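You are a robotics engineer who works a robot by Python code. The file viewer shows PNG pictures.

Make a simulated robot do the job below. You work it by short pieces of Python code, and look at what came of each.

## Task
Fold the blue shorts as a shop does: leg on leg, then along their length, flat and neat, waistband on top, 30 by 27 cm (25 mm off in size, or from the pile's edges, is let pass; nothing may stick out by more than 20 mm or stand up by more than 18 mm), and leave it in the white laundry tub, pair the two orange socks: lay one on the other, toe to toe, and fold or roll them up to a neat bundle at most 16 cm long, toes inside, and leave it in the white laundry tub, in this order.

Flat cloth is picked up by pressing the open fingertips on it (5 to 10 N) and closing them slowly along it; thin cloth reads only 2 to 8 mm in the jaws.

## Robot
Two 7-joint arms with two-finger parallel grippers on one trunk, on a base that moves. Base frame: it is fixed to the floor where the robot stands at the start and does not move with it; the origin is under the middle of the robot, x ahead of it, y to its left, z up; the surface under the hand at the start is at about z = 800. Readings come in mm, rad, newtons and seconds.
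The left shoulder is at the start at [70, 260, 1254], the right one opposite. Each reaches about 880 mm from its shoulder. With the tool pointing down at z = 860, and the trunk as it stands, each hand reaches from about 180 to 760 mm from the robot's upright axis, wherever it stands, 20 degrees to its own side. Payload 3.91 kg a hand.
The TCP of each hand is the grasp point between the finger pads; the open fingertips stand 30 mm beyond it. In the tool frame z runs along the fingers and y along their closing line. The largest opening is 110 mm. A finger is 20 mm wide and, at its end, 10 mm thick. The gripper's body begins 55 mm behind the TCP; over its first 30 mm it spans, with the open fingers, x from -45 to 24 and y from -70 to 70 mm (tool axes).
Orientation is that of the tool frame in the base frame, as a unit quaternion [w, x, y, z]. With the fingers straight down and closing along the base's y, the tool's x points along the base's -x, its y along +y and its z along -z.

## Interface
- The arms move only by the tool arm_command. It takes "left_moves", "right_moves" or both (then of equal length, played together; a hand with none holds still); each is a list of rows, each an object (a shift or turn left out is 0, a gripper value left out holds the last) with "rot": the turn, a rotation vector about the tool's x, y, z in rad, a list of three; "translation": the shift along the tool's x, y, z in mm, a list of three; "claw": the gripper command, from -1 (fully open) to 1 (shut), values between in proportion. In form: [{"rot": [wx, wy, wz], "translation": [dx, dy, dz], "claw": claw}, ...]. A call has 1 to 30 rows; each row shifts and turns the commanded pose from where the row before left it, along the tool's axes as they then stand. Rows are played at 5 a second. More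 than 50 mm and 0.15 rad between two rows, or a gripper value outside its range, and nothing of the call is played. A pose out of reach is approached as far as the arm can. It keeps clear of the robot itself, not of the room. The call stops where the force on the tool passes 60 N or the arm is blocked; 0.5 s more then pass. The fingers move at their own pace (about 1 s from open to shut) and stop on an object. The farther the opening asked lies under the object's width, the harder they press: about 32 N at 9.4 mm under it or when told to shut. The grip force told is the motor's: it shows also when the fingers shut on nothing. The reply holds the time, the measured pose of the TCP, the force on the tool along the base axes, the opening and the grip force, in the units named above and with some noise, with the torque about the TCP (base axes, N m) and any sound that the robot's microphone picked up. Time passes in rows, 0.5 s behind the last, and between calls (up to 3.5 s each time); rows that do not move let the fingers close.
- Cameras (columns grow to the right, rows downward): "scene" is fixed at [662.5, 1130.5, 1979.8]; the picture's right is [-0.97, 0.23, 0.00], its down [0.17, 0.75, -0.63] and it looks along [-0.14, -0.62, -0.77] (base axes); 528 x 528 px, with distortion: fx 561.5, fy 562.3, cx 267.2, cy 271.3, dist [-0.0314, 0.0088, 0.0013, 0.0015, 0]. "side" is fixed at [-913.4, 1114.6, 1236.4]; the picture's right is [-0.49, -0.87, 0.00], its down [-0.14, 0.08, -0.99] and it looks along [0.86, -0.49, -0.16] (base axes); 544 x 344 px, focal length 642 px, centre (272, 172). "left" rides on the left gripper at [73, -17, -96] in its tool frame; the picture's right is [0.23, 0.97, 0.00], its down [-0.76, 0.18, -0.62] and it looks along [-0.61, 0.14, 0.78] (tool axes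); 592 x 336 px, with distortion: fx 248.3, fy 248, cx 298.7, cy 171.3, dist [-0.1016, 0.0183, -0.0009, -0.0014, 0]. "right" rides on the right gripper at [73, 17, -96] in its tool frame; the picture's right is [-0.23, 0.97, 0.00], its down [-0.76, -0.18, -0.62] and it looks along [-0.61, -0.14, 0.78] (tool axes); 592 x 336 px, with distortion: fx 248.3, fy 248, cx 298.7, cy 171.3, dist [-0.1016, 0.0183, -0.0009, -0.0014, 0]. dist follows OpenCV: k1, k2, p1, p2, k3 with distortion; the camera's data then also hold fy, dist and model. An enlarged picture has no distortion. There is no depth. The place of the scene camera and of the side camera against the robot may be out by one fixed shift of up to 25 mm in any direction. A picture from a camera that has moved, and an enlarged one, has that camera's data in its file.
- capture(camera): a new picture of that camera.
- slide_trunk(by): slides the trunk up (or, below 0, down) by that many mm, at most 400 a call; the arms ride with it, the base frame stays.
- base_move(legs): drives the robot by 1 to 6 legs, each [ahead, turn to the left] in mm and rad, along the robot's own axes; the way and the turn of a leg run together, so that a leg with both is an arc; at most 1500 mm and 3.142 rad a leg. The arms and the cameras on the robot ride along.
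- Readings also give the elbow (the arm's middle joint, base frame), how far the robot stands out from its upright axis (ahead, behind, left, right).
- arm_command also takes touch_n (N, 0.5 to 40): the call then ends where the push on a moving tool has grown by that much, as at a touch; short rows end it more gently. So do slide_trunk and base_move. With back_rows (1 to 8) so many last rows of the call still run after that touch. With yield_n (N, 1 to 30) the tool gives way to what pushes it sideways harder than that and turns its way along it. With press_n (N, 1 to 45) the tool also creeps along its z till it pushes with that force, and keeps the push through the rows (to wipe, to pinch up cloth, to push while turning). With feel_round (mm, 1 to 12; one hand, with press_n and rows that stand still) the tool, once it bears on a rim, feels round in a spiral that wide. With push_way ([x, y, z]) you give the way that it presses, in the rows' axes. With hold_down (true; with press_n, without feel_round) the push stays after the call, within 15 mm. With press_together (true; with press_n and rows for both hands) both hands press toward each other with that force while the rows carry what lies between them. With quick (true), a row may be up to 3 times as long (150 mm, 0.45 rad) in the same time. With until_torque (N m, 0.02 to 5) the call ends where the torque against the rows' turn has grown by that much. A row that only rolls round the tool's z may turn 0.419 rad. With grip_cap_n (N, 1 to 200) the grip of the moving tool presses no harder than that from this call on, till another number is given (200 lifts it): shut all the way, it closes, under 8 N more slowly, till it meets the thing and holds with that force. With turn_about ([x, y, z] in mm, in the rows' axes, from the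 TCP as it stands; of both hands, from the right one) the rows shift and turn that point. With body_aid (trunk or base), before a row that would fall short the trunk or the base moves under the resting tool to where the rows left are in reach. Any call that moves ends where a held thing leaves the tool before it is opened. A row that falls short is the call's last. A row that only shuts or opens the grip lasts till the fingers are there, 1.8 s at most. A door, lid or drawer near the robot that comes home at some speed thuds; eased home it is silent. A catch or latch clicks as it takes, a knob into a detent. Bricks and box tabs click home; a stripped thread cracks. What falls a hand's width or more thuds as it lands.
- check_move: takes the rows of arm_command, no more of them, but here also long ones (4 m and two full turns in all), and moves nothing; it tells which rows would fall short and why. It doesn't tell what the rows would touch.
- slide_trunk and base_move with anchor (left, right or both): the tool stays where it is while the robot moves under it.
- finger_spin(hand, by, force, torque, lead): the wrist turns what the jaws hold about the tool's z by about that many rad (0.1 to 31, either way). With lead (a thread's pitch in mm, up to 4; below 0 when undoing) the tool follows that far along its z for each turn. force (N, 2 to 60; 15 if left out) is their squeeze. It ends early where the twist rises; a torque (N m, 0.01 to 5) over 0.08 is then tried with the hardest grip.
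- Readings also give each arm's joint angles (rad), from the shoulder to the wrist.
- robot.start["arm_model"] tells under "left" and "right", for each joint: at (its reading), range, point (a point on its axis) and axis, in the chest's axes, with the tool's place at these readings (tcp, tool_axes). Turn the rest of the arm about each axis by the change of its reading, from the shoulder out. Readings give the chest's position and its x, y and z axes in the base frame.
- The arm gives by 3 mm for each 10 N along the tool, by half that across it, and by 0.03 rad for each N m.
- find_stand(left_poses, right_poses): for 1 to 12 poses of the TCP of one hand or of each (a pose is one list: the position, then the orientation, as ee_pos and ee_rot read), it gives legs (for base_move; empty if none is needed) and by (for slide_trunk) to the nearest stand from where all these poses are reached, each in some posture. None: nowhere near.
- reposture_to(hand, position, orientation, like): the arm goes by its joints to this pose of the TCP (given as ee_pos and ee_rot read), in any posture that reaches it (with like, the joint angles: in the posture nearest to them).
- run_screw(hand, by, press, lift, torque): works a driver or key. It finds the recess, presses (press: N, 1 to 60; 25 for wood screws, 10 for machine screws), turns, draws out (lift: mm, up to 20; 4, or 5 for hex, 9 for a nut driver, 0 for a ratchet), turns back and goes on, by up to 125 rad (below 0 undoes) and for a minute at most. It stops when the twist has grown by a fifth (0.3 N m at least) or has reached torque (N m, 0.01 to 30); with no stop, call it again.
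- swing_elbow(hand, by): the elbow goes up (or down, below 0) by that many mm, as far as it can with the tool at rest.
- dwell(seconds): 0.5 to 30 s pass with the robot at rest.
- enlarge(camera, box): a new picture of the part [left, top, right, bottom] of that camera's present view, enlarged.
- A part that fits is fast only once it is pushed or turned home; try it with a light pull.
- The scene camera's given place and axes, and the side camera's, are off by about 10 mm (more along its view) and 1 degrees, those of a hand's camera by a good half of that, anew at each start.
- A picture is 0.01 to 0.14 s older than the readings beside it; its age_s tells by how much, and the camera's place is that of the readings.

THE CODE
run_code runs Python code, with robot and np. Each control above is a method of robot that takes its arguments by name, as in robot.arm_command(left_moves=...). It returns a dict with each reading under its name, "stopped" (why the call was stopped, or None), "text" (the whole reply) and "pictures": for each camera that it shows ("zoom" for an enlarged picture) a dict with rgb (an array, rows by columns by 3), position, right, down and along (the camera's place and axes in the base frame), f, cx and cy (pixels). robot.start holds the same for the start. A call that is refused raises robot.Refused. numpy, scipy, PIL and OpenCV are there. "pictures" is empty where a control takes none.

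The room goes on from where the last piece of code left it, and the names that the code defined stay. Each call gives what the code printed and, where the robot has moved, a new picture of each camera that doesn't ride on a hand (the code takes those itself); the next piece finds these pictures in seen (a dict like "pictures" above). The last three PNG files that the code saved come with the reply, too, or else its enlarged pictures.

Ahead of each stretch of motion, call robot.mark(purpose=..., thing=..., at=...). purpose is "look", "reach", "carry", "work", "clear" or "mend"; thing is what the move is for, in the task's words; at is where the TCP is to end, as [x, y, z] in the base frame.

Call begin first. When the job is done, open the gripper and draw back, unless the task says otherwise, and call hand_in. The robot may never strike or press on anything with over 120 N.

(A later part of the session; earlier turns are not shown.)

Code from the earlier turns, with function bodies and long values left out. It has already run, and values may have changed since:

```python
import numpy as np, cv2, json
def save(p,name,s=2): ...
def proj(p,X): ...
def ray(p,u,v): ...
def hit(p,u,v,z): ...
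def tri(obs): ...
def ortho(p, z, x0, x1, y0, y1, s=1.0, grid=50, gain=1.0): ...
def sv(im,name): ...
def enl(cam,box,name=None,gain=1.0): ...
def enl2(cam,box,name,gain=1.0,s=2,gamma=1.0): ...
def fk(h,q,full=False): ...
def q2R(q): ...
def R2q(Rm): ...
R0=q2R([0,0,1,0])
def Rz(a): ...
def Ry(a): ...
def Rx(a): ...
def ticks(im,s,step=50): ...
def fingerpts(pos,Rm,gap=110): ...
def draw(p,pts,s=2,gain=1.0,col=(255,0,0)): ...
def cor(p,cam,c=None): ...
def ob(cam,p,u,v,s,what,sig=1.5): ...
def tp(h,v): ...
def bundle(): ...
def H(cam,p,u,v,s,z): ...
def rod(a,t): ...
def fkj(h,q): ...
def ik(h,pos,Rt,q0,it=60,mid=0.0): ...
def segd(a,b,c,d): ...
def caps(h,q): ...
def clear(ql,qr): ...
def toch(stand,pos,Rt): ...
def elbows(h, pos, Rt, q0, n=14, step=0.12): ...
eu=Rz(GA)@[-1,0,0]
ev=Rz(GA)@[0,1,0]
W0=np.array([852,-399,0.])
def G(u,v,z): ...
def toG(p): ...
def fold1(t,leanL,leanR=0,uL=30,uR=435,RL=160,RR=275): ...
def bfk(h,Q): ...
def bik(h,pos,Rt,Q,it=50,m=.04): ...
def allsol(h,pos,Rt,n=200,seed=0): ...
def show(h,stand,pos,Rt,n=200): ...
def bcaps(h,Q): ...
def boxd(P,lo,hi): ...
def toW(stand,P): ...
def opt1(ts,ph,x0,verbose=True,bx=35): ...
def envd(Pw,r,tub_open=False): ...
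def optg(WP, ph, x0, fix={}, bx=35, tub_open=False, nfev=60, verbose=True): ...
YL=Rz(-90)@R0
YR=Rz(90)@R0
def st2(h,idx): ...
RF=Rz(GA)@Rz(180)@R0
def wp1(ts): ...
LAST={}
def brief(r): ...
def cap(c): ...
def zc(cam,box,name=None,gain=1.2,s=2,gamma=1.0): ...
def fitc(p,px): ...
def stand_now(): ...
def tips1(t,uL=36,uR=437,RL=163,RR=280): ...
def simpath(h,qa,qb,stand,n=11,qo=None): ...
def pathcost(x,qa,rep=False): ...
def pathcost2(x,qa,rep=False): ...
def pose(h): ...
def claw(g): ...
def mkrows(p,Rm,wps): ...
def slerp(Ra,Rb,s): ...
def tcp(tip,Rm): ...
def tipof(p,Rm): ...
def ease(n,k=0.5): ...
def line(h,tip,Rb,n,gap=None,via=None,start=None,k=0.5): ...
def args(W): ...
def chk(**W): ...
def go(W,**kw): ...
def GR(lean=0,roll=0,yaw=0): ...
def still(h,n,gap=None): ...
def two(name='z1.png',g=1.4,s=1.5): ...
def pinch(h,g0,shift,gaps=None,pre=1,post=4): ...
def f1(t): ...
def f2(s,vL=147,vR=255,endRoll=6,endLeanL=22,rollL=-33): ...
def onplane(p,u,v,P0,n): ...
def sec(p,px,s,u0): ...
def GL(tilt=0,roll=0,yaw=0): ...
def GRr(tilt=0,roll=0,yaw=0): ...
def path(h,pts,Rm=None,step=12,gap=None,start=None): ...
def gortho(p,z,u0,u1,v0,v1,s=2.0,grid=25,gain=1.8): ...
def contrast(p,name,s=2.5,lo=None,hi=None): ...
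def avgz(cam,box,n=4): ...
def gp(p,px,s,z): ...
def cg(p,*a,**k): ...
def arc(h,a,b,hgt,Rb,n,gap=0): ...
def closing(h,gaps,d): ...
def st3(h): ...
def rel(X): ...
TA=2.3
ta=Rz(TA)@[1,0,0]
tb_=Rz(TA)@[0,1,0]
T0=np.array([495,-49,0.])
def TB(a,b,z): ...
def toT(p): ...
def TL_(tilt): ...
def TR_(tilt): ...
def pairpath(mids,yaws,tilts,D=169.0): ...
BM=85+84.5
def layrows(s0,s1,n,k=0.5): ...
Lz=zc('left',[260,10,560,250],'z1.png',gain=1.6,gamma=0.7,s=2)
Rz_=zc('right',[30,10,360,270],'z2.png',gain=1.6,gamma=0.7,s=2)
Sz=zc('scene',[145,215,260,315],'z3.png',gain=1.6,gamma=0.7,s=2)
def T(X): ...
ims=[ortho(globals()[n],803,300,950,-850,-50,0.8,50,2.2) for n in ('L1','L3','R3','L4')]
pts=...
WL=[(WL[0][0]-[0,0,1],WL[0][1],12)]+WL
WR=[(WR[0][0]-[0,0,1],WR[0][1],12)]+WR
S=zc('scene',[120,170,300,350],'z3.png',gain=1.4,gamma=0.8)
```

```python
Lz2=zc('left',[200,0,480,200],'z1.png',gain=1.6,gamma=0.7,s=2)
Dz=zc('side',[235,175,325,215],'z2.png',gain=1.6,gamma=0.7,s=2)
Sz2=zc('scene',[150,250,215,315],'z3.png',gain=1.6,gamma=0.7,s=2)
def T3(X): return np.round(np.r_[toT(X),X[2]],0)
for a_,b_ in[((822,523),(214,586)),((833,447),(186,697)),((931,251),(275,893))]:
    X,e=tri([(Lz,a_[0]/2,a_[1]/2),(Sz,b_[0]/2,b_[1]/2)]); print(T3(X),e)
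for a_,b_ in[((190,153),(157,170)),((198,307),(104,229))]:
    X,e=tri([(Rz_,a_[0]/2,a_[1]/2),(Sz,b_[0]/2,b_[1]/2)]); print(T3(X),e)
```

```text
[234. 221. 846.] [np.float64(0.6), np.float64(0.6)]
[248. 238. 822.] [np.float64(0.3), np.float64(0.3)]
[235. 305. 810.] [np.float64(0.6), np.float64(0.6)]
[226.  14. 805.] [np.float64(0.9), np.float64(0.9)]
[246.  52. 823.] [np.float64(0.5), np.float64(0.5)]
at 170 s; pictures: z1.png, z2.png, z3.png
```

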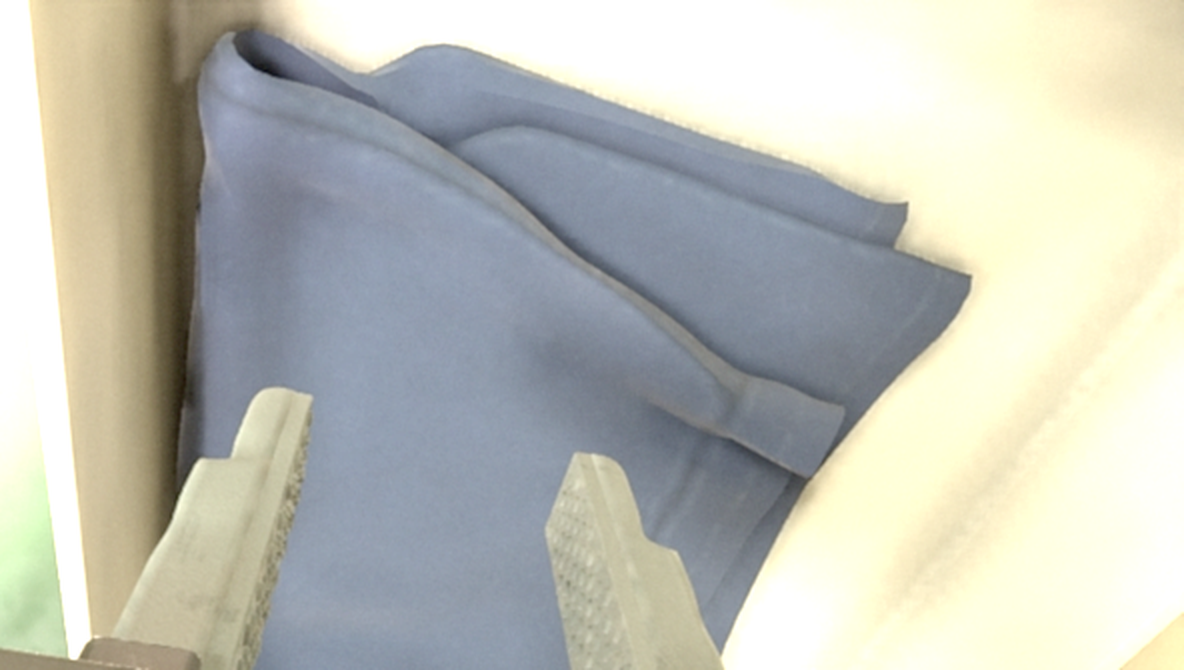

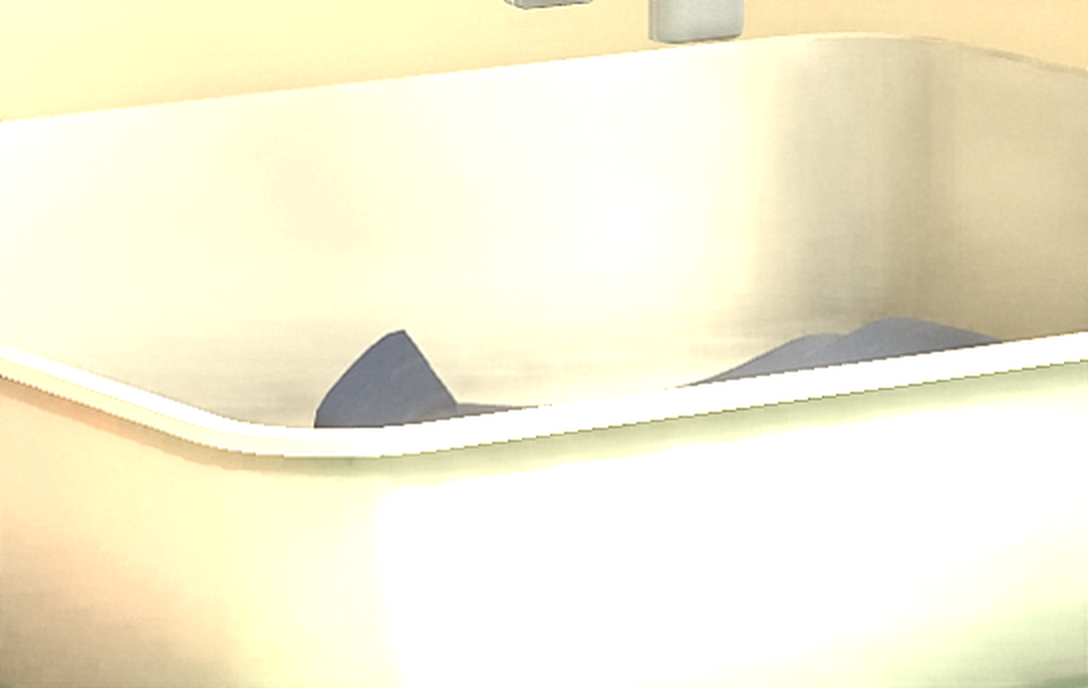

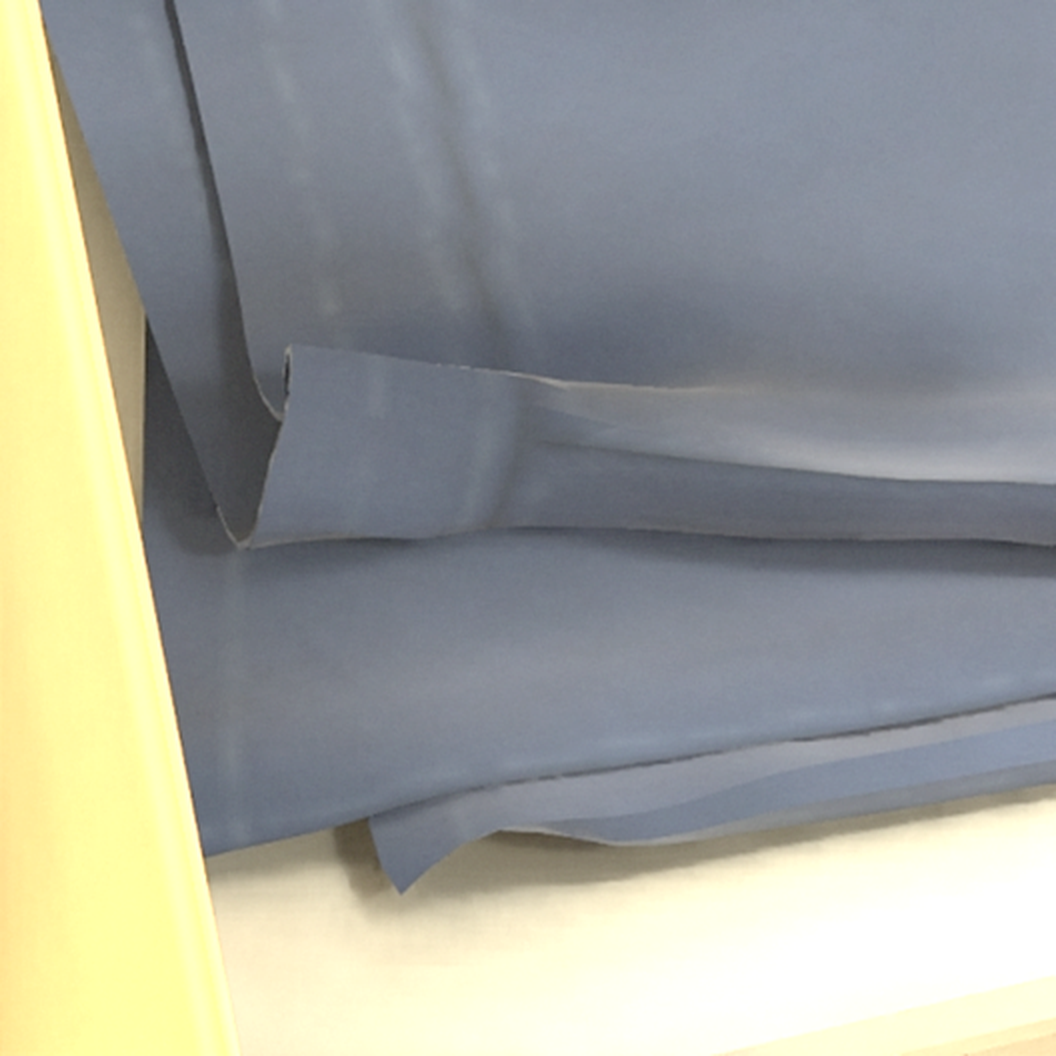

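```python
Rz2=zc('right',[110,0,410,240],'z1.png',gain=1.6,gamma=0.7,s=2)
Sz3=zc('scene',[140,210,190,260],'z2.png',gain=1.6,gamma=0.7,s=2)
Sz4=zc('scene',[215,215,285,305],'z3.png',gain=1.6,gamma=0.7,s=2)
def onA(p,u,v,a):
    d=ray(p,u,v); o=p['position']; t=(a-(o-T0)@ta)/(d@ta); return o+d*t
def onB(p,u,v,b):
    d=ray(p,u,v); o=p['position']; t=(b-(o-T0)@tb_)/(d@tb_); return o+d*t
for uv in[(402,331),(457,403),(545,405),(690,383),(820,334),(900,317),(995,341)]:
    print(uv,[T3(onA(Dz,uv[0]/2,uv[1]/2,a_)) for a_ in(235,245,265)])
```

```text
(402, 331) [array([235., 220., 846.]), array([245., 214., 844.]), array([265., 202., 839.])]
(457, 403) [array([235., 204., 827.]), array([245., 198., 824.]), array([265., 185., 819.])]
(545, 405) [array([235., 178., 823.]), array([245., 172., 821.]), array([265., 159., 815.])]
(690, 383) [array([235., 134., 824.]), array([245., 128., 821.]), array([265., 114., 816.])]
(820, 334) [array([235.,  94., 832.]), array([245.,  88., 830.]), array([265.,  74., 825.])]
(900, 317) [array([235.,  70., 834.]), array([245.,  62., 831.]), array([265.,  48., 826.])]
(995, 341) [array([235.,  39., 824.]), array([245.,  32., 822.]), array([265.,  17., 817.])]
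at 170 s; pictures: z1.png, z2.png, z3.png
```

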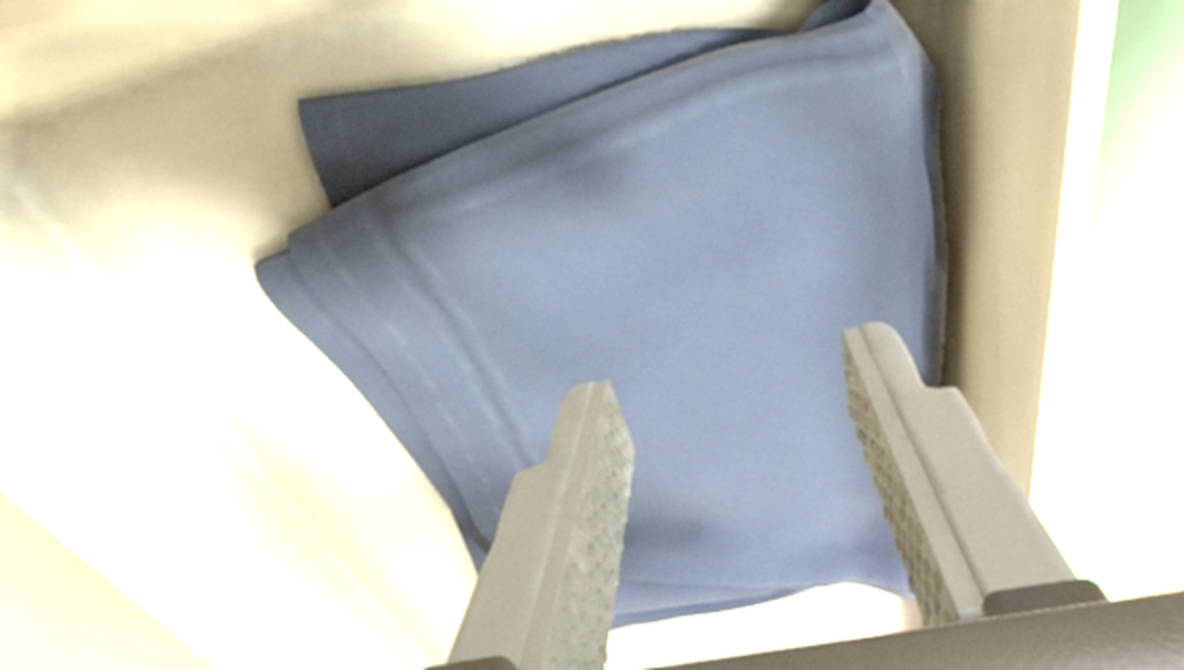

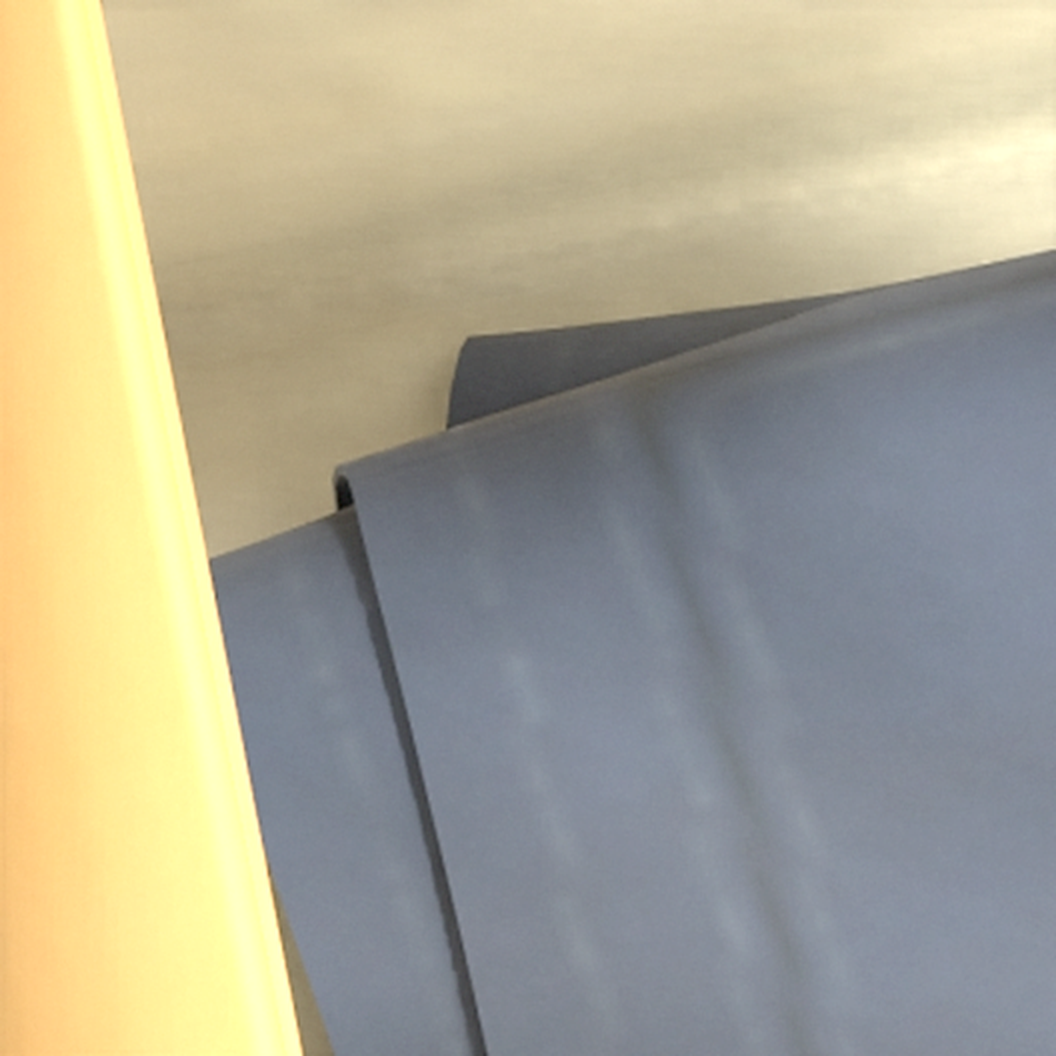

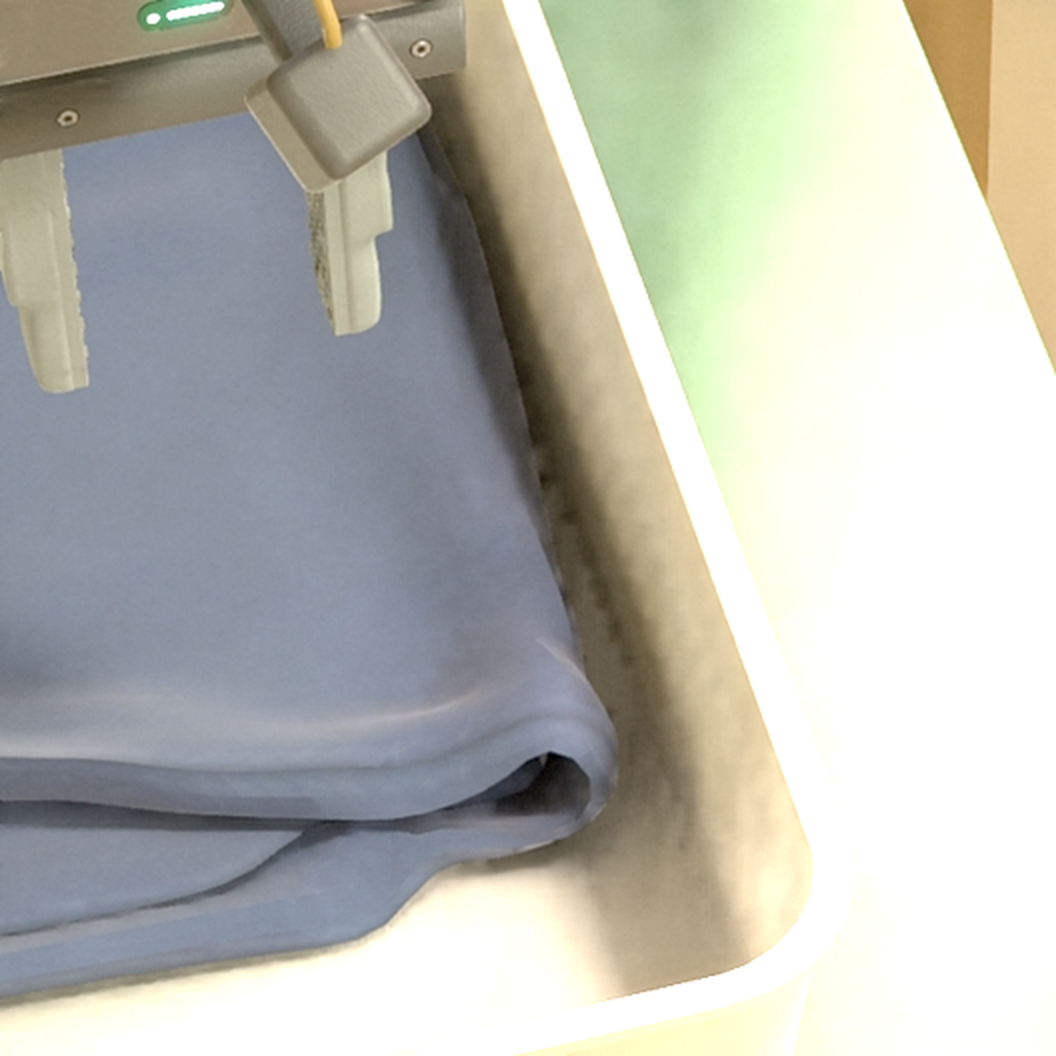

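```python
for nm,uv,zs in[('waist2',(256,265),(815,822)),('waist1',(290,235),(820,826)),('hem in',(298,100),(805,808)),('fold R',(880,0),(815,825)),('fold',(938,85),(815,822)),('fold',(945,280),(815,822)),('fold',(941,380),(815,822)),('fold L',(910,595),(815,830)),('in edge',(650,33),(805,810)),('crotch',(825,5),(805,815))]:
    print(nm,[T3(hit(Rz2,uv[0]/2,uv[1]/2,z)) for z in zs])
X,e=tri([(Rz2,290/2,235/2),(Sz3,337/2,472/2)]); print('w1',T3(X),e)
X,e=tri([(Rz2,298/2,100/2),(Sz3,467/2,337/2)]); print('hem in',T3(X),e)
X,e=tri([(Lz2,237/2,34/2),(Sz4,590/2,800/2)]); print('loop in',T3(X),e)
X,e=tri([(Lz2,272/2,78/2),(Sz4,550/2,752/2)]); print('loop top',T3(X),e)
X,e=tri([(Lz2,908/2,204/2),(Sz2,401/2,893/2)]); print('lower corner',T3(X),e)
X,e=tri([(Lz2,893/2,247/2),(Sz2,370/2,816/2)]); print('lower/upper crossing',T3(X),e)
X,e=tri([(Lz2,808/2,478/2),(Sz2,290/2,346/2)]); print('curl top',T3(X),e)
X,e=tri([(Lz2,845/2,407/2),(Sz2,243/2,548/2)]); print('curl base',T3(X),e)
X,e=tri([(Lz2,971/2,275/2),(Lz,958/2,312/2)]); print('upper corner',T3(X),e,T3(hit(Lz2,971/2,275/2,810)))
for uv in[(618,750),(580,660),(540,500),(480,250)]: print('fold scene',[T3(hit(Sz4,uv[0]/2,uv[1]/2,z)) for z in(812,825)])
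O=ortho(Lz2,810,560,800,170,330,4,10,2.2); save(O,'z1.png',1)
O=ortho(Sz2,810,560,800,170,330,4,10,2.2); save(O,'z2.png',1)
```

```text
waist2 [array([272.,  61., 815.]), array([267.,  60., 822.])]
waist1 [array([248.,  53., 820.]), array([244.,  52., 826.])]
hem in [array([227.,  15., 805.]), array([225.,  15., 808.])]
fold R [array([ 26.,  32., 815.]), array([ 28.,  32., 825.])]
fold [array([  8.,  60., 815.]), array([ 10.,  58., 822.])]
fold [array([  6., 129., 815.]), array([  8., 126., 822.])]
fold [array([  7., 176., 815.]), array([  9., 171., 822.])]
fold L [array([ 25., 318., 815.]), array([ 28., 300., 830.])]
in edge [array([100.,  24., 805.]), array([ 99.,  24., 810.])]
crotch [array([ 42.,  30., 805.]), array([ 43.,  30., 815.])]
w1 [247.  52. 823.] [np.float64(0.6), np.float64(0.6)]
hem in [227.  15. 806.] [np.float64(0.4), np.float64(0.4)]
loop in [ 22. 303. 825.] [np.float64(0.2), np.float64(0.2)]
loop top [ 31. 296. 836.] [np.float64(2.5), np.float64(2.5)]
lower corner [235. 306. 810.] [np.float64(0.3), np.float64(0.3)]
lower/upper crossing [237. 293. 814.] [np.float64(1.0), np.float64(1.0)]
curl top [235. 219. 844.] [np.float64(0.6), np.float64(0.6)]
curl base [249. 239. 821.] [np.float64(0.8), np.float64(0.8)]
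upper corner [272. 290. 808.] [np.float64(0.7), np.float64(0.7)] [270. 291. 810.]
fold scene [array([ 10., 281., 812.]), array([ 12., 291., 825.])]
fold scene [array([ 12., 253., 812.]), array([ 14., 264., 825.])]
fold scene [array([  9., 204., 812.]), array([ 12., 215., 825.])]
fold scene [array([  4., 124., 812.]), array([  7., 136., 825.])]
at 170 s; pictures: z1.png, z2.png
```

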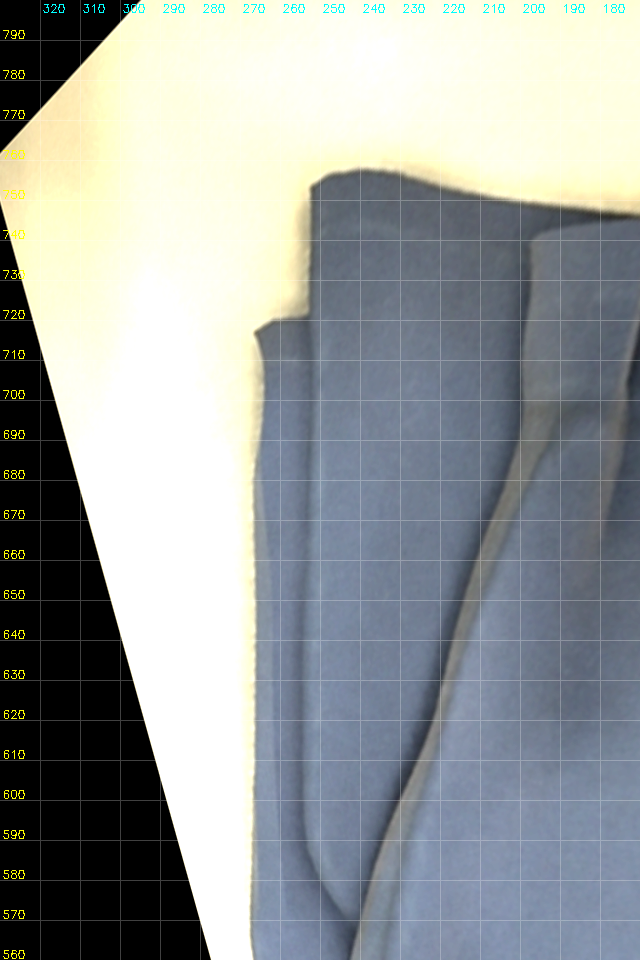

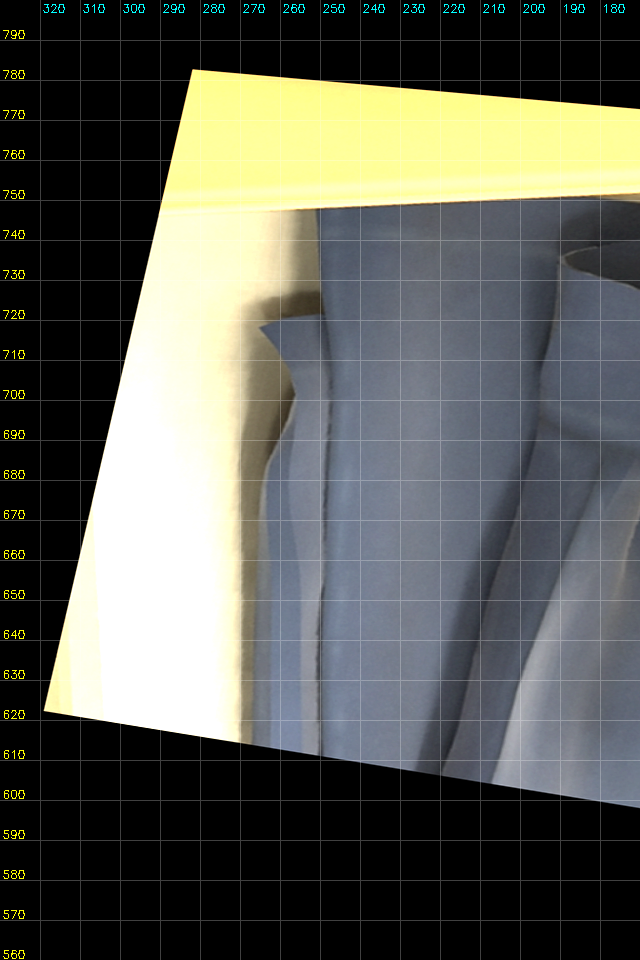

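```python
for tipxy,tl in[((712,262),0),((728,262),0),((728,262),3),((728,262),6),((700,170),0),((715,170),8),((715,170),15)]:
    Rm=Rz(-10)@Ry(-tl)@YL
    W=line('left',(tipxy[0],tipxy[1],806),Rm,12,60)
    print(tipxy,tl,robot.check_move(**args({'left':W}))['text'])
```

```text
(712, 262) 0 left hand would fall short: row 9, 10, 11, 12 (row 9: joint 3 at its end (1 is at the shoulder); short by 9.0 mm and 0.017 rad; the last pose is in reach with the trunk moved by -50.0 mm; with body_aid the robot looks for a place from which the rows are in reach)
(728, 262) 0 left hand would fall short: row 8, 9, 10, 11, 12 (row 8: joint 3 at its end (1 is at the shoulder); short by 6.0 mm and 0.0 rad; the last pose is in reach with the trunk moved by -100.0 mm; with body_aid the robot looks for a place from which the rows are in reach)
(728, 262) 3 left hand would fall short: row 9, 10, 11, 12 (row 9: joint 3 at its end (1 is at the shoulder); short by 10.0 mm and 0.017 rad; the last pose is in reach with the trunk moved by -50.0 mm; with body_aid the robot looks for a place from which the rows are in reach)
(728, 262) 6 left hand would fall short: row 10, 11, 12 (row 10: joint 3 at its end (1 is at the shoulder); short by 10.0 mm and 0.017 rad; another posture of the arm reaches the last pose; with body_aid the robot looks for a place from which the rows are in reach)
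(700, 170) 0 left hand would fall short: row 8, 9, 10, 11, 12 (row 8: joint 3 at its end (1 is at the shoulder); short by 3.0 mm and 0.0 rad; the last pose is in reach with the trunk moved by -100.0 mm; with body_aid the robot looks for a place from which the rows are in reach)
(715, 170) 8 left hand would fall short: row 10, 11, 12 (row 10: joint 3 at its end (1 is at the shoulder); short by 14.0 mm and 0.017 rad; another posture of the arm reaches the last pose; with body_aid the robot looks for a place from which the rows are in reach)
(715, 170) 15 every row is in reach
at 170 s; pictures: scene, side
```

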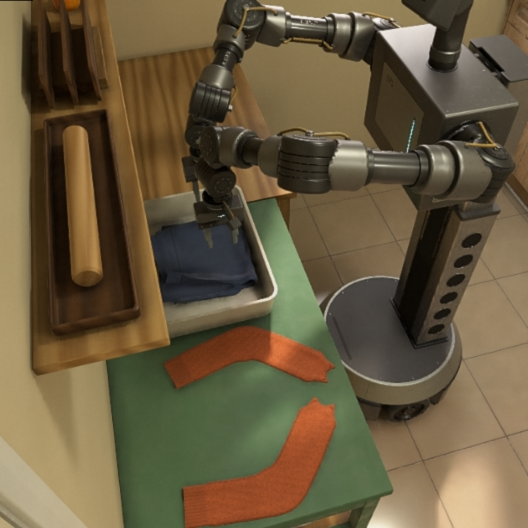

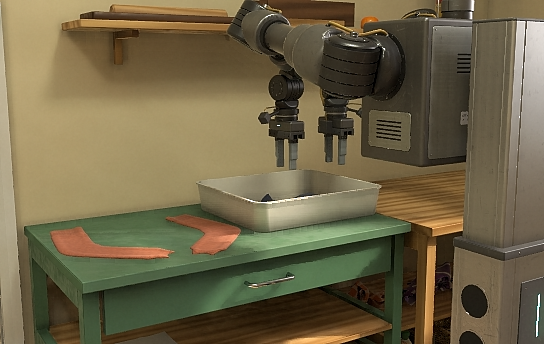

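```python
st=stand_now(); print(st, LAST['left_joint angles'], LAST['right_joint angles'])
for cz in (1170,1120,1080):
    print('cz',cz)
    s_=(st[0],st[1],st[2],cz)
    for tip,yw in[((712,262,806),-10),((728,260,806),-16),((690,170,820),2)]:
        Rm=Rz(yw)@YL; print(tip); show('left',s_,tcp(tip,Rm),Rm,150)
```

```text
(-3.2, 123.4, np.float64(2.2638165187296733), 1223.6) [1.852, 0.035, -2.066, 1.344, -1.152, 0.379, 1.321] [1.859, 0.14, -2.072, 1.424, -1.154, 0.347, 1.283]
cz 1170
(712, 262, 806)
   left [ 1.13 -0.21 -0.1   0.49  0.05 -1.63 -1.61] elbow [ 406.  318. 1040.]
   left [ 1.21 -0.16 -0.08  0.31 -0.44 -1.53 -1.16] elbow [ 419.  336. 1069.]
(728, 260, 806)
  none
(690, 170, 820)
   left [ 1.13 -0.34 -0.16  0.5   0.02 -1.66 -1.23] elbow [ 395.  270. 1045.]
   left [ 1.21 -0.3  -0.11  0.35 -0.44 -1.57 -0.82] elbow [ 409.  285. 1071.]
cz 1120
(712, 262, 806)
   left [ 1.14 -0.21 -0.09  0.63 -0.   -1.78 -1.56] elbow [408. 320. 993.]
   left [ 1.18 -0.24 -0.18  0.52  0.47 -1.73 -1.96] elbow [ 410.  304. 1010.]
   left [ 1.21 -0.17  0.01  0.47 -0.55 -1.71 -1.08] elbow [ 419.  336. 1019.]
(728, 260, 806)
   left [ 1.3  -0.22 -0.06  0.29  0.02 -1.59 -1.68] elbow [ 423.  316. 1051.]
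(690, 170, 820)
   left [ 1.15 -0.34 -0.15  0.62  0.   -1.79 -1.21] elbow [ 398.  270. 1002.]
   left [ 1.2  -0.32 -0.03  0.52 -0.46 -1.75 -0.82] elbow [ 407.  281. 1018.]
cz 1080
(712, 262, 806)
   left [ 1.17 -0.21 -0.09  0.68  0.   -1.87 -1.56] elbow [412. 319. 966.]
   left [ 1.25 -0.18  0.08  0.52 -0.61 -1.81 -1.04] elbow [422. 334. 992.]
   left [ 1.32 -0.28 -0.18  0.36  0.76 -1.73 -2.22] elbow [ 419.  290. 1019.]
(728, 260, 806)
   left [ 1.29 -0.22 -0.06  0.43  0.   -1.73 -1.67] elbow [ 423.  317. 1008.]
(690, 170, 820)
   left [ 1.19 -0.34 -0.14  0.67  0.   -1.88 -1.21] elbow [402. 268. 976.]
   left [ 1.29 -0.31  0.06  0.45 -0.65 -1.8  -0.65] elbow [ 415.  284. 1010.]
at 170 s; pictures: none, as the robot has not moved
```

```python
SK=zc('scene',[150,290,388,528],'z2.png',gain=1.2)
O=ortho(SK,804,320,800,330,860,2,25,1.3); save(O,'z1.png',1)
DK=zc('side',[30,200,250,270],'z3.png',gain=1.2)
```

```text
at 170 s; pictures: z2.png, z1.png, z3.png
```

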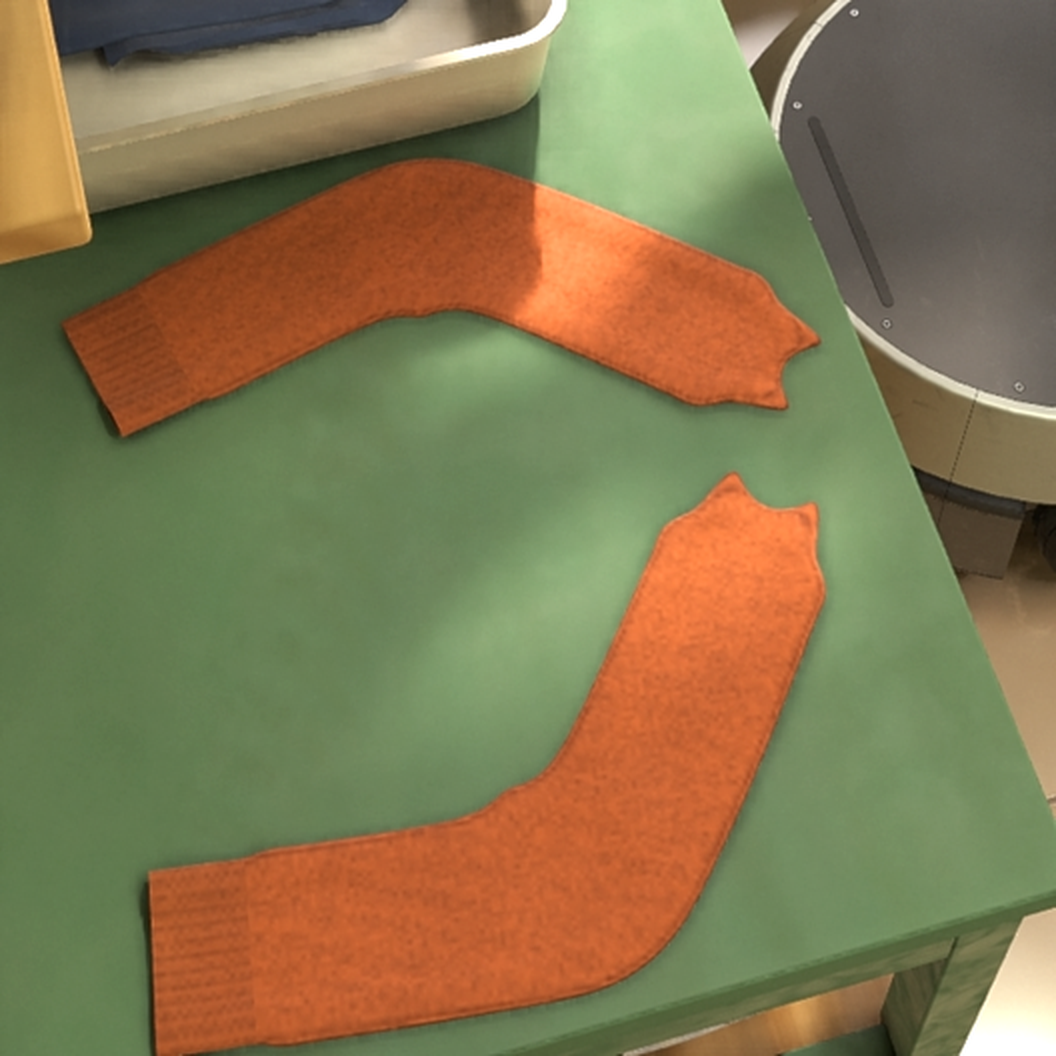

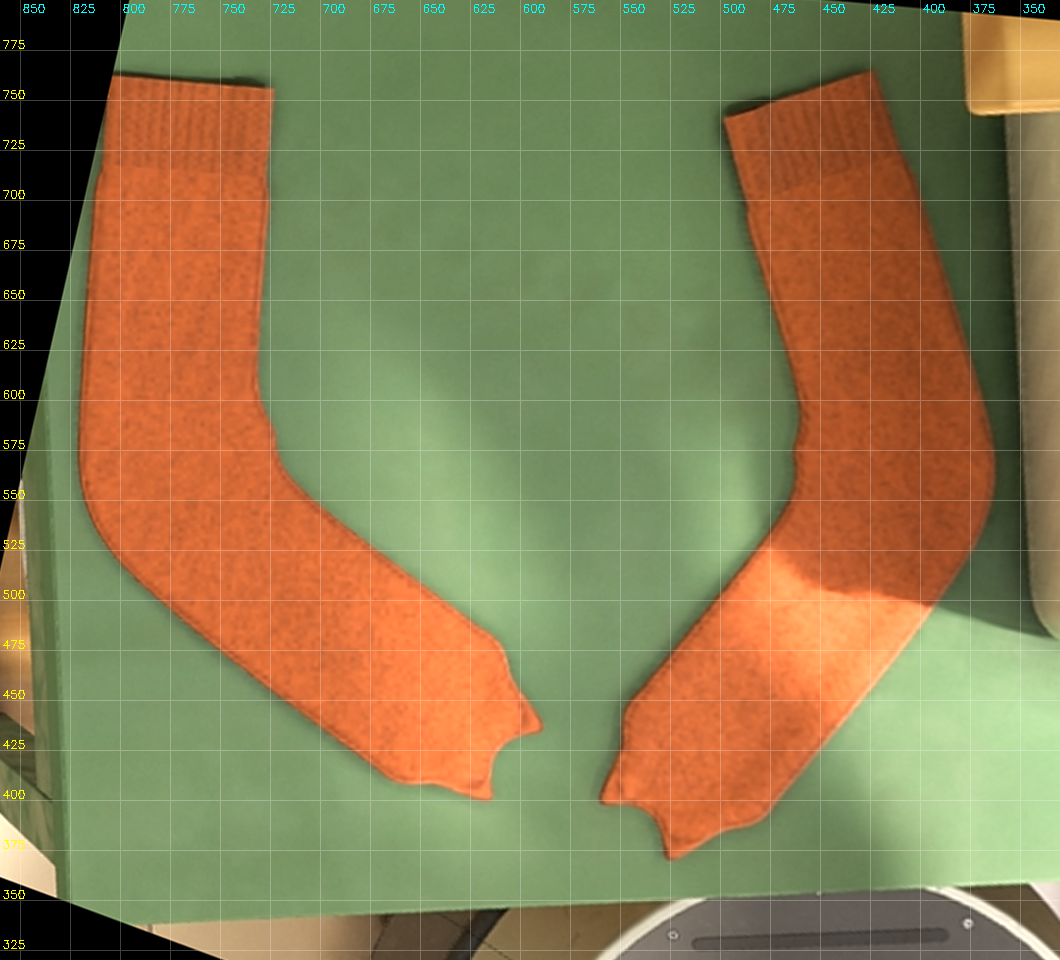

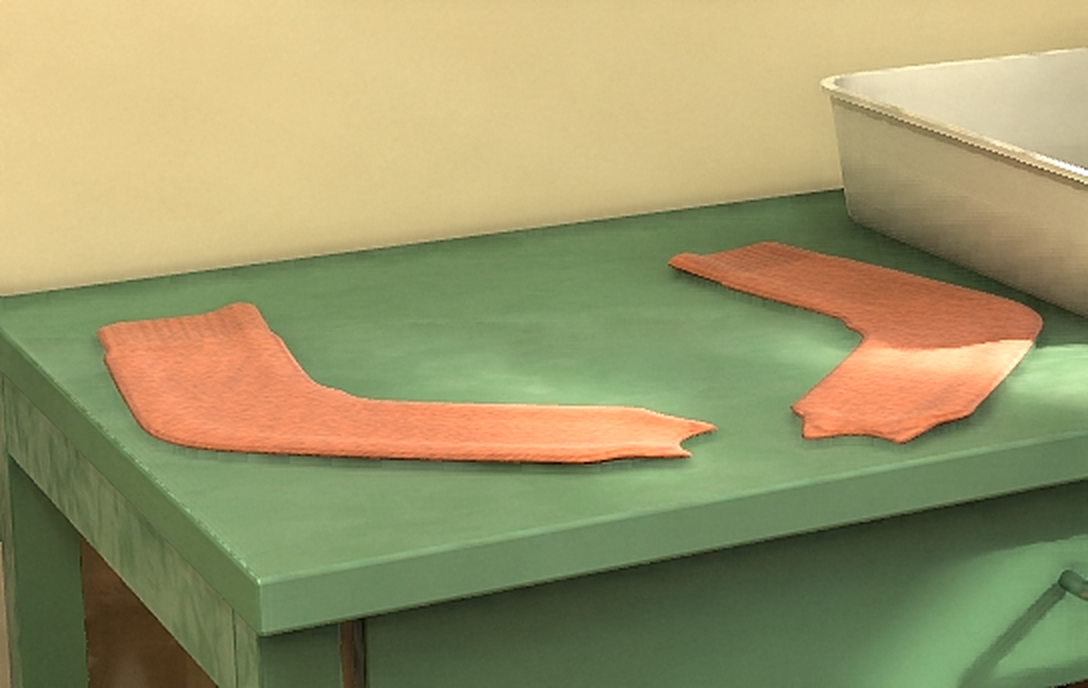

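```python
print(np.round(RF,2)); print(np.round(R0,2))
def flipWP(far,near,rev=False,cam=(RF,RF)):
    A_c,A_t=np.array([730,737,803.]),np.array([470,622,803.])
    B_c,B_t=np.array([716,491,812.]),np.array([444,548,812.])
    if not rev:
        C=[A_c,(725,620,975),(700,388,965),B_c]; Tt=[A_t,(447,570,975),(421,377,965),B_t]; Y=[24,10,2,-12]
    else:
        C=[(719,480,803),(725,600,975),(675,860,965),(731,725,812)]; Tt=[(437,538,803),(447,590,975),(415,760,965),(477,610,812)]; Y=[-12,2,20,24]
    WP={far:[],near:[]}
    for i in range(4):
        w=(3,20,12) if i==0 else (12,25,15)
        WP[far].append((np.array(C[i],float),Rz(Y[i]-(10 if not rev else -10))@Ry(-10)@cam[0],w))
        WP[near].append((np.array(Tt[i],float),Rz(Y[i]+(10 if not rev else -10))@cam[1],w))
    return {'left':WP['left'],'right':WP['right']}
qup=np.array([1.85,0.1,-2.07,1.4,-1.15,0.36,0.0]); qdn=np.array([0.9,0.3,0,1.2,0,-1.3,0.0])
res={}
for rev in(False,True):
  for far,near,hd in(('left','right',-10),('right','left',20)):
    WP=flipWP(far,near,rev)
    x0=np.r_[5.8,12,np.radians(hd),np.tile(qup,8)]
    print('=== rev',rev,'far',far)
    res[(rev,far)]=optg(WP,[0,0,0,0],x0,bx=10,nfev=80)
```

```text
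[[ 1.    0.09  0.  ]
 [ 0.09 -1.    0.  ]
 [ 0.    0.   -1.  ]]
[[-1.  0.  0.]
 [ 0.  1.  0.]
 [ 0.  0. -1.]]
=== rev False far left
cost 3.0 by 779 cz [1191.] hd [-34.] clear [166. 116.  60.  55.]
left err [0. 0. 0. 0.] rot [[0.0, 4.0, -0.0], [1.0, -2.0, 0.0], [-14.0, -17.0, -7.0], [-4.0, -7.0, -0.0]] env [60. 35. 79. 70.]
[[ 1.69  0.49 -2.28  1.26 -0.99  0.18  0.16]
 [ 1.96  0.25 -2.26  1.17 -1.16  0.35  0.02]
 [ 1.78 -0.16 -2.23  0.7  -0.92  0.2  -0.09]
 [ 1.57 -0.04 -2.32  0.7  -0.88  0.27 -0.32]]
right err [0. 0. 0. 0.] rot [[1.0, -19.0, 2.0], [2.0, -7.0, 2.0], [-1.0, -3.0, -2.0], [2.0, -2.0, 2.0]] env [190. 221.  88. 115.]
[[ 1.42 -0.17 -1.76  1.53 -1.22 -0.43 -1.23]
 [ 1.93 -0.1  -1.79  1.61 -1.22  0.25 -0.89]
 [ 1.94  0.2  -1.98  1.58 -1.22  0.31 -1.05]
 [ 1.62 -0.14 -1.99  1.43 -1.11  0.09 -0.65]]
=== rev False far right
cost 7.8 by 397 cz [1055.] hd [31.] clear [ 54.  70. 122. 127.]
left err [0. 0. 0. 0.] rot [[-0.0, -23.0, -1.0], [-1.0, -16.0, 1.0], [-25.0, -19.0, -7.0], [-4.0, -10.0, 1.0]] env [194. 222.  90. 129.]
[[ 1.93 -0.01 -1.96  1.85 -0.99 -0.14  0.41]
 [ 2.27 -0.07 -1.75  1.73 -1.12  0.39  0.24]
 [ 2.13 -0.2  -1.57  1.8  -0.85  0.18  0.29]
 [ 1.93 -0.16 -1.85  1.72 -1.09  0.15 -0.13]]
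right err [0. 0. 0. 0.] rot [[2.0, -26.0, 14.0], [4.0, -13.0, 3.0], [4.0, -1.0, 1.0], [1.0, -0.0, 1.0]] env [137.  89.  69.  62.]
[[ 1.71 -0.16 -2.17  0.69 -1.02 -0.02 -0.65]
 [ 2.12  0.04 -2.24  0.97 -1.22  0.42 -0.24]
 [ 2.37  0.6  -2.32  1.61 -1.22  0.44 -0.1 ]
 [ 1.96  0.32 -2.3   1.31 -1.12  0.33  0.2 ]]
=== rev True far left
cost 4.8 by 736 cz [1101.] hd [-24.] clear [ 54.  80. 149. 110.]
left err [0. 0. 0. 0.] rot [[-2.0, -19.0, -9.0], [-3.0, -11.0, -2.0], [-5.0, -0.0, -1.0], [-1.0, -4.0, -1.0]] env [ 48.  75. 124.  85.]
[[ 1.63 -0.17 -2.01  0.71 -1.11 -0.09 -0.3 ]
 [ 2.07  0.08 -2.17  1.09 -1.22  0.34  0.12]
 [ 2.32  0.69 -2.32  1.72 -1.23  0.37  0.36]
 [ 1.88  0.3  -2.32  1.29 -1.06  0.24  0.51]]
right err [0. 0. 0. 0.] rot [[0.0, -8.0, 1.0], [1.0, -9.0, -0.0], [20.0, -9.0, 3.0], [2.0, -7.0, -1.0]] env [119. 239. 281. 172.]
[[ 1.83  0.03 -1.94  1.85 -1.13  0.02  0.1 ]
 [ 2.15 -0.04 -1.74  1.76 -1.22  0.38 -0.09]
 [ 2.04 -0.18 -1.59  1.78 -1.    0.24 -0.19]
 [ 1.82 -0.15 -1.91  1.6  -1.12  0.13 -0.54]]
=== rev True far right
cost 4.8 by 399 cz [1220.] hd [38.] clear [185. 121.  55.  67.]
left err [0. 0. 0. 0.] rot [[-2.0, -26.0, -4.0], [-3.0, -14.0, -2.0], [-0.0, -10.0, 0.0], [-4.0, -15.0, -1.0]] env [140. 241. 286. 187.]
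[[ 1.23 -0.18 -1.72  1.63 -1.22 -0.72 -0.93]
 [ 1.81 -0.15 -1.72  1.65 -1.22  0.02 -0.48]
 [ 1.82  0.16 -1.83  1.67 -1.22  0.09 -0.42]
 [ 1.42 -0.16 -1.81  1.35 -1.09 -0.23 -0.42]]
right err [0. 0. 0. 0.] rot [[-0.0, 4.0, 0.0], [-1.0, -3.0, 0.0], [18.0, -16.0, 7.0], [6.0, -14.0, 1.0]] env [ 40.  35. 135. 113.]
[[ 1.66  0.53 -2.32  1.31 -0.9   0.14 -0.14]
 [ 1.93  0.28 -2.32  1.2  -1.06  0.33 -0.29]
 [ 1.73 -0.15 -2.32  0.68 -0.73  0.23 -0.52]
 [ 1.51  0.02 -2.32  0.69 -0.77  0.13 -0.7 ]]
at 170 s; pictures: none, as the robot has not moved
```

```python
Rm1=Rz(0)@Ry(-18)@YL
WL=line('left',(692,267,838),Rm1,11,0,via=(660,262,930))
WR=line('right',(440,-150,1010),Rz(-10)@YR,11,50,via=(560,0,1010))
chk(left=WL,right=WR)
W2=WL+line('left',(692,267,805),Rm1,4,0,start=WL[-1][:2])
W2+=line('left',(722,266,805),Rm1,4,0,start=W2[-1][:2])
W2+=line('left',(705,165,825),Rm1,8,0,start=W2[-1][:2],via=(715,230,900))
chk(left=W2)
```

```text
left_moves 11 max step 18.7 0.036
right_moves 11 max step 31.7 0.024
every row is in reach
left_moves 27 max step 19.4 0.036
every row is in reach
at 170 s; pictures: scene, side
```

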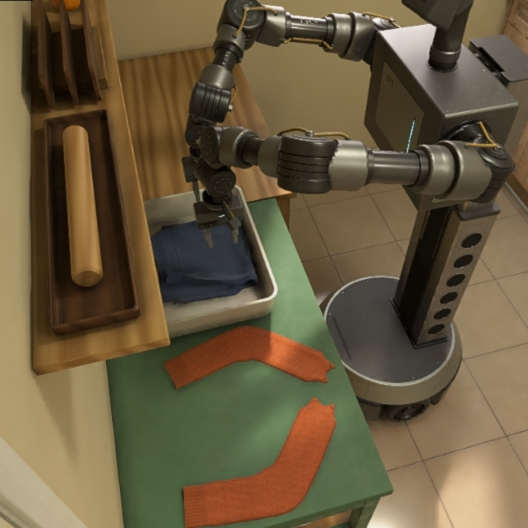

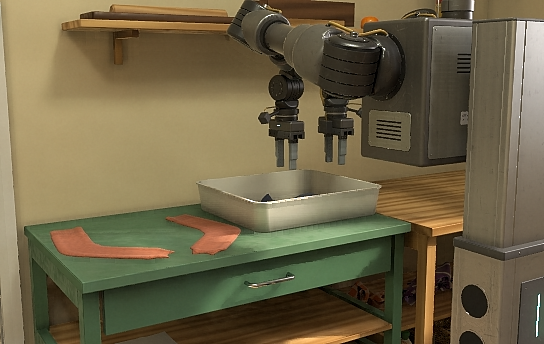

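```python
Rm1=Ry(-16)@YL
WL=line('left',(697,267,832),Rm1,11,0,via=(660,262,930))
WR=line('right',(440,-150,1010),Rz(-10)@YR,11,50,via=(560,0,1010))
W2=WL+line('left',(725,266,805),Rm1,6,0,start=WL[-1][:2])
chk(left=W2)
robot.mark(purpose="mend",thing="blue shorts: lower leg's hem corner",at=[float(v) for v in WL[-1][0]])
r=go({'left':WL,'right':WR})
Lz3=zc('left',[170,0,470,200],'z1.png',gain=1.6,gamma=0.7,s=2)
save(ortho(Lz3,810,620,780,190,310,5,10,2.2),'z2.png',1)
Sz5=zc('scene',[150,250,215,315],'z3.png',gain=1.6,gamma=0.7,s=2)
```

```text
left_moves 17 max step 19.5 0.032
every row is in reach
t 172.6 stopped: None
left tip [696.2 266.8 832.4] z [ 0.28 -0.   -0.96] y [ 0.96 -0.    0.28] F [0.1, 0.1, 0.2] gap 0.0 24.7 q [ 1.6   0.03 -2.22  0.97 -0.87  0.14  1.03] elb [436.0, 389.0, 1216.0]
right tip [ 439.4 -149.4 1009.8] z [ 0. -0. -1.] y [-0.98  0.18 -0.  ] F [0.1, 0.0, 0.4] gap 48.4 0.1 q [ 2.12  0.75 -2.05  2.22 -1.26  0.26  1.63] elb [346.0, -360.0, 1366.0]
base [-5.1, 123.8, 0.041] chest [-3.6, 122.7, 1222.7]
["left joints allow a turn about the tool's z of: [4.189, -5.411]", "right joints allow a turn about the tool's z of: [1.222, -4.538]", 'stops so far: 3']
at 173 s; pictures: scene, side, z1.png, z2.png, z3.png
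```

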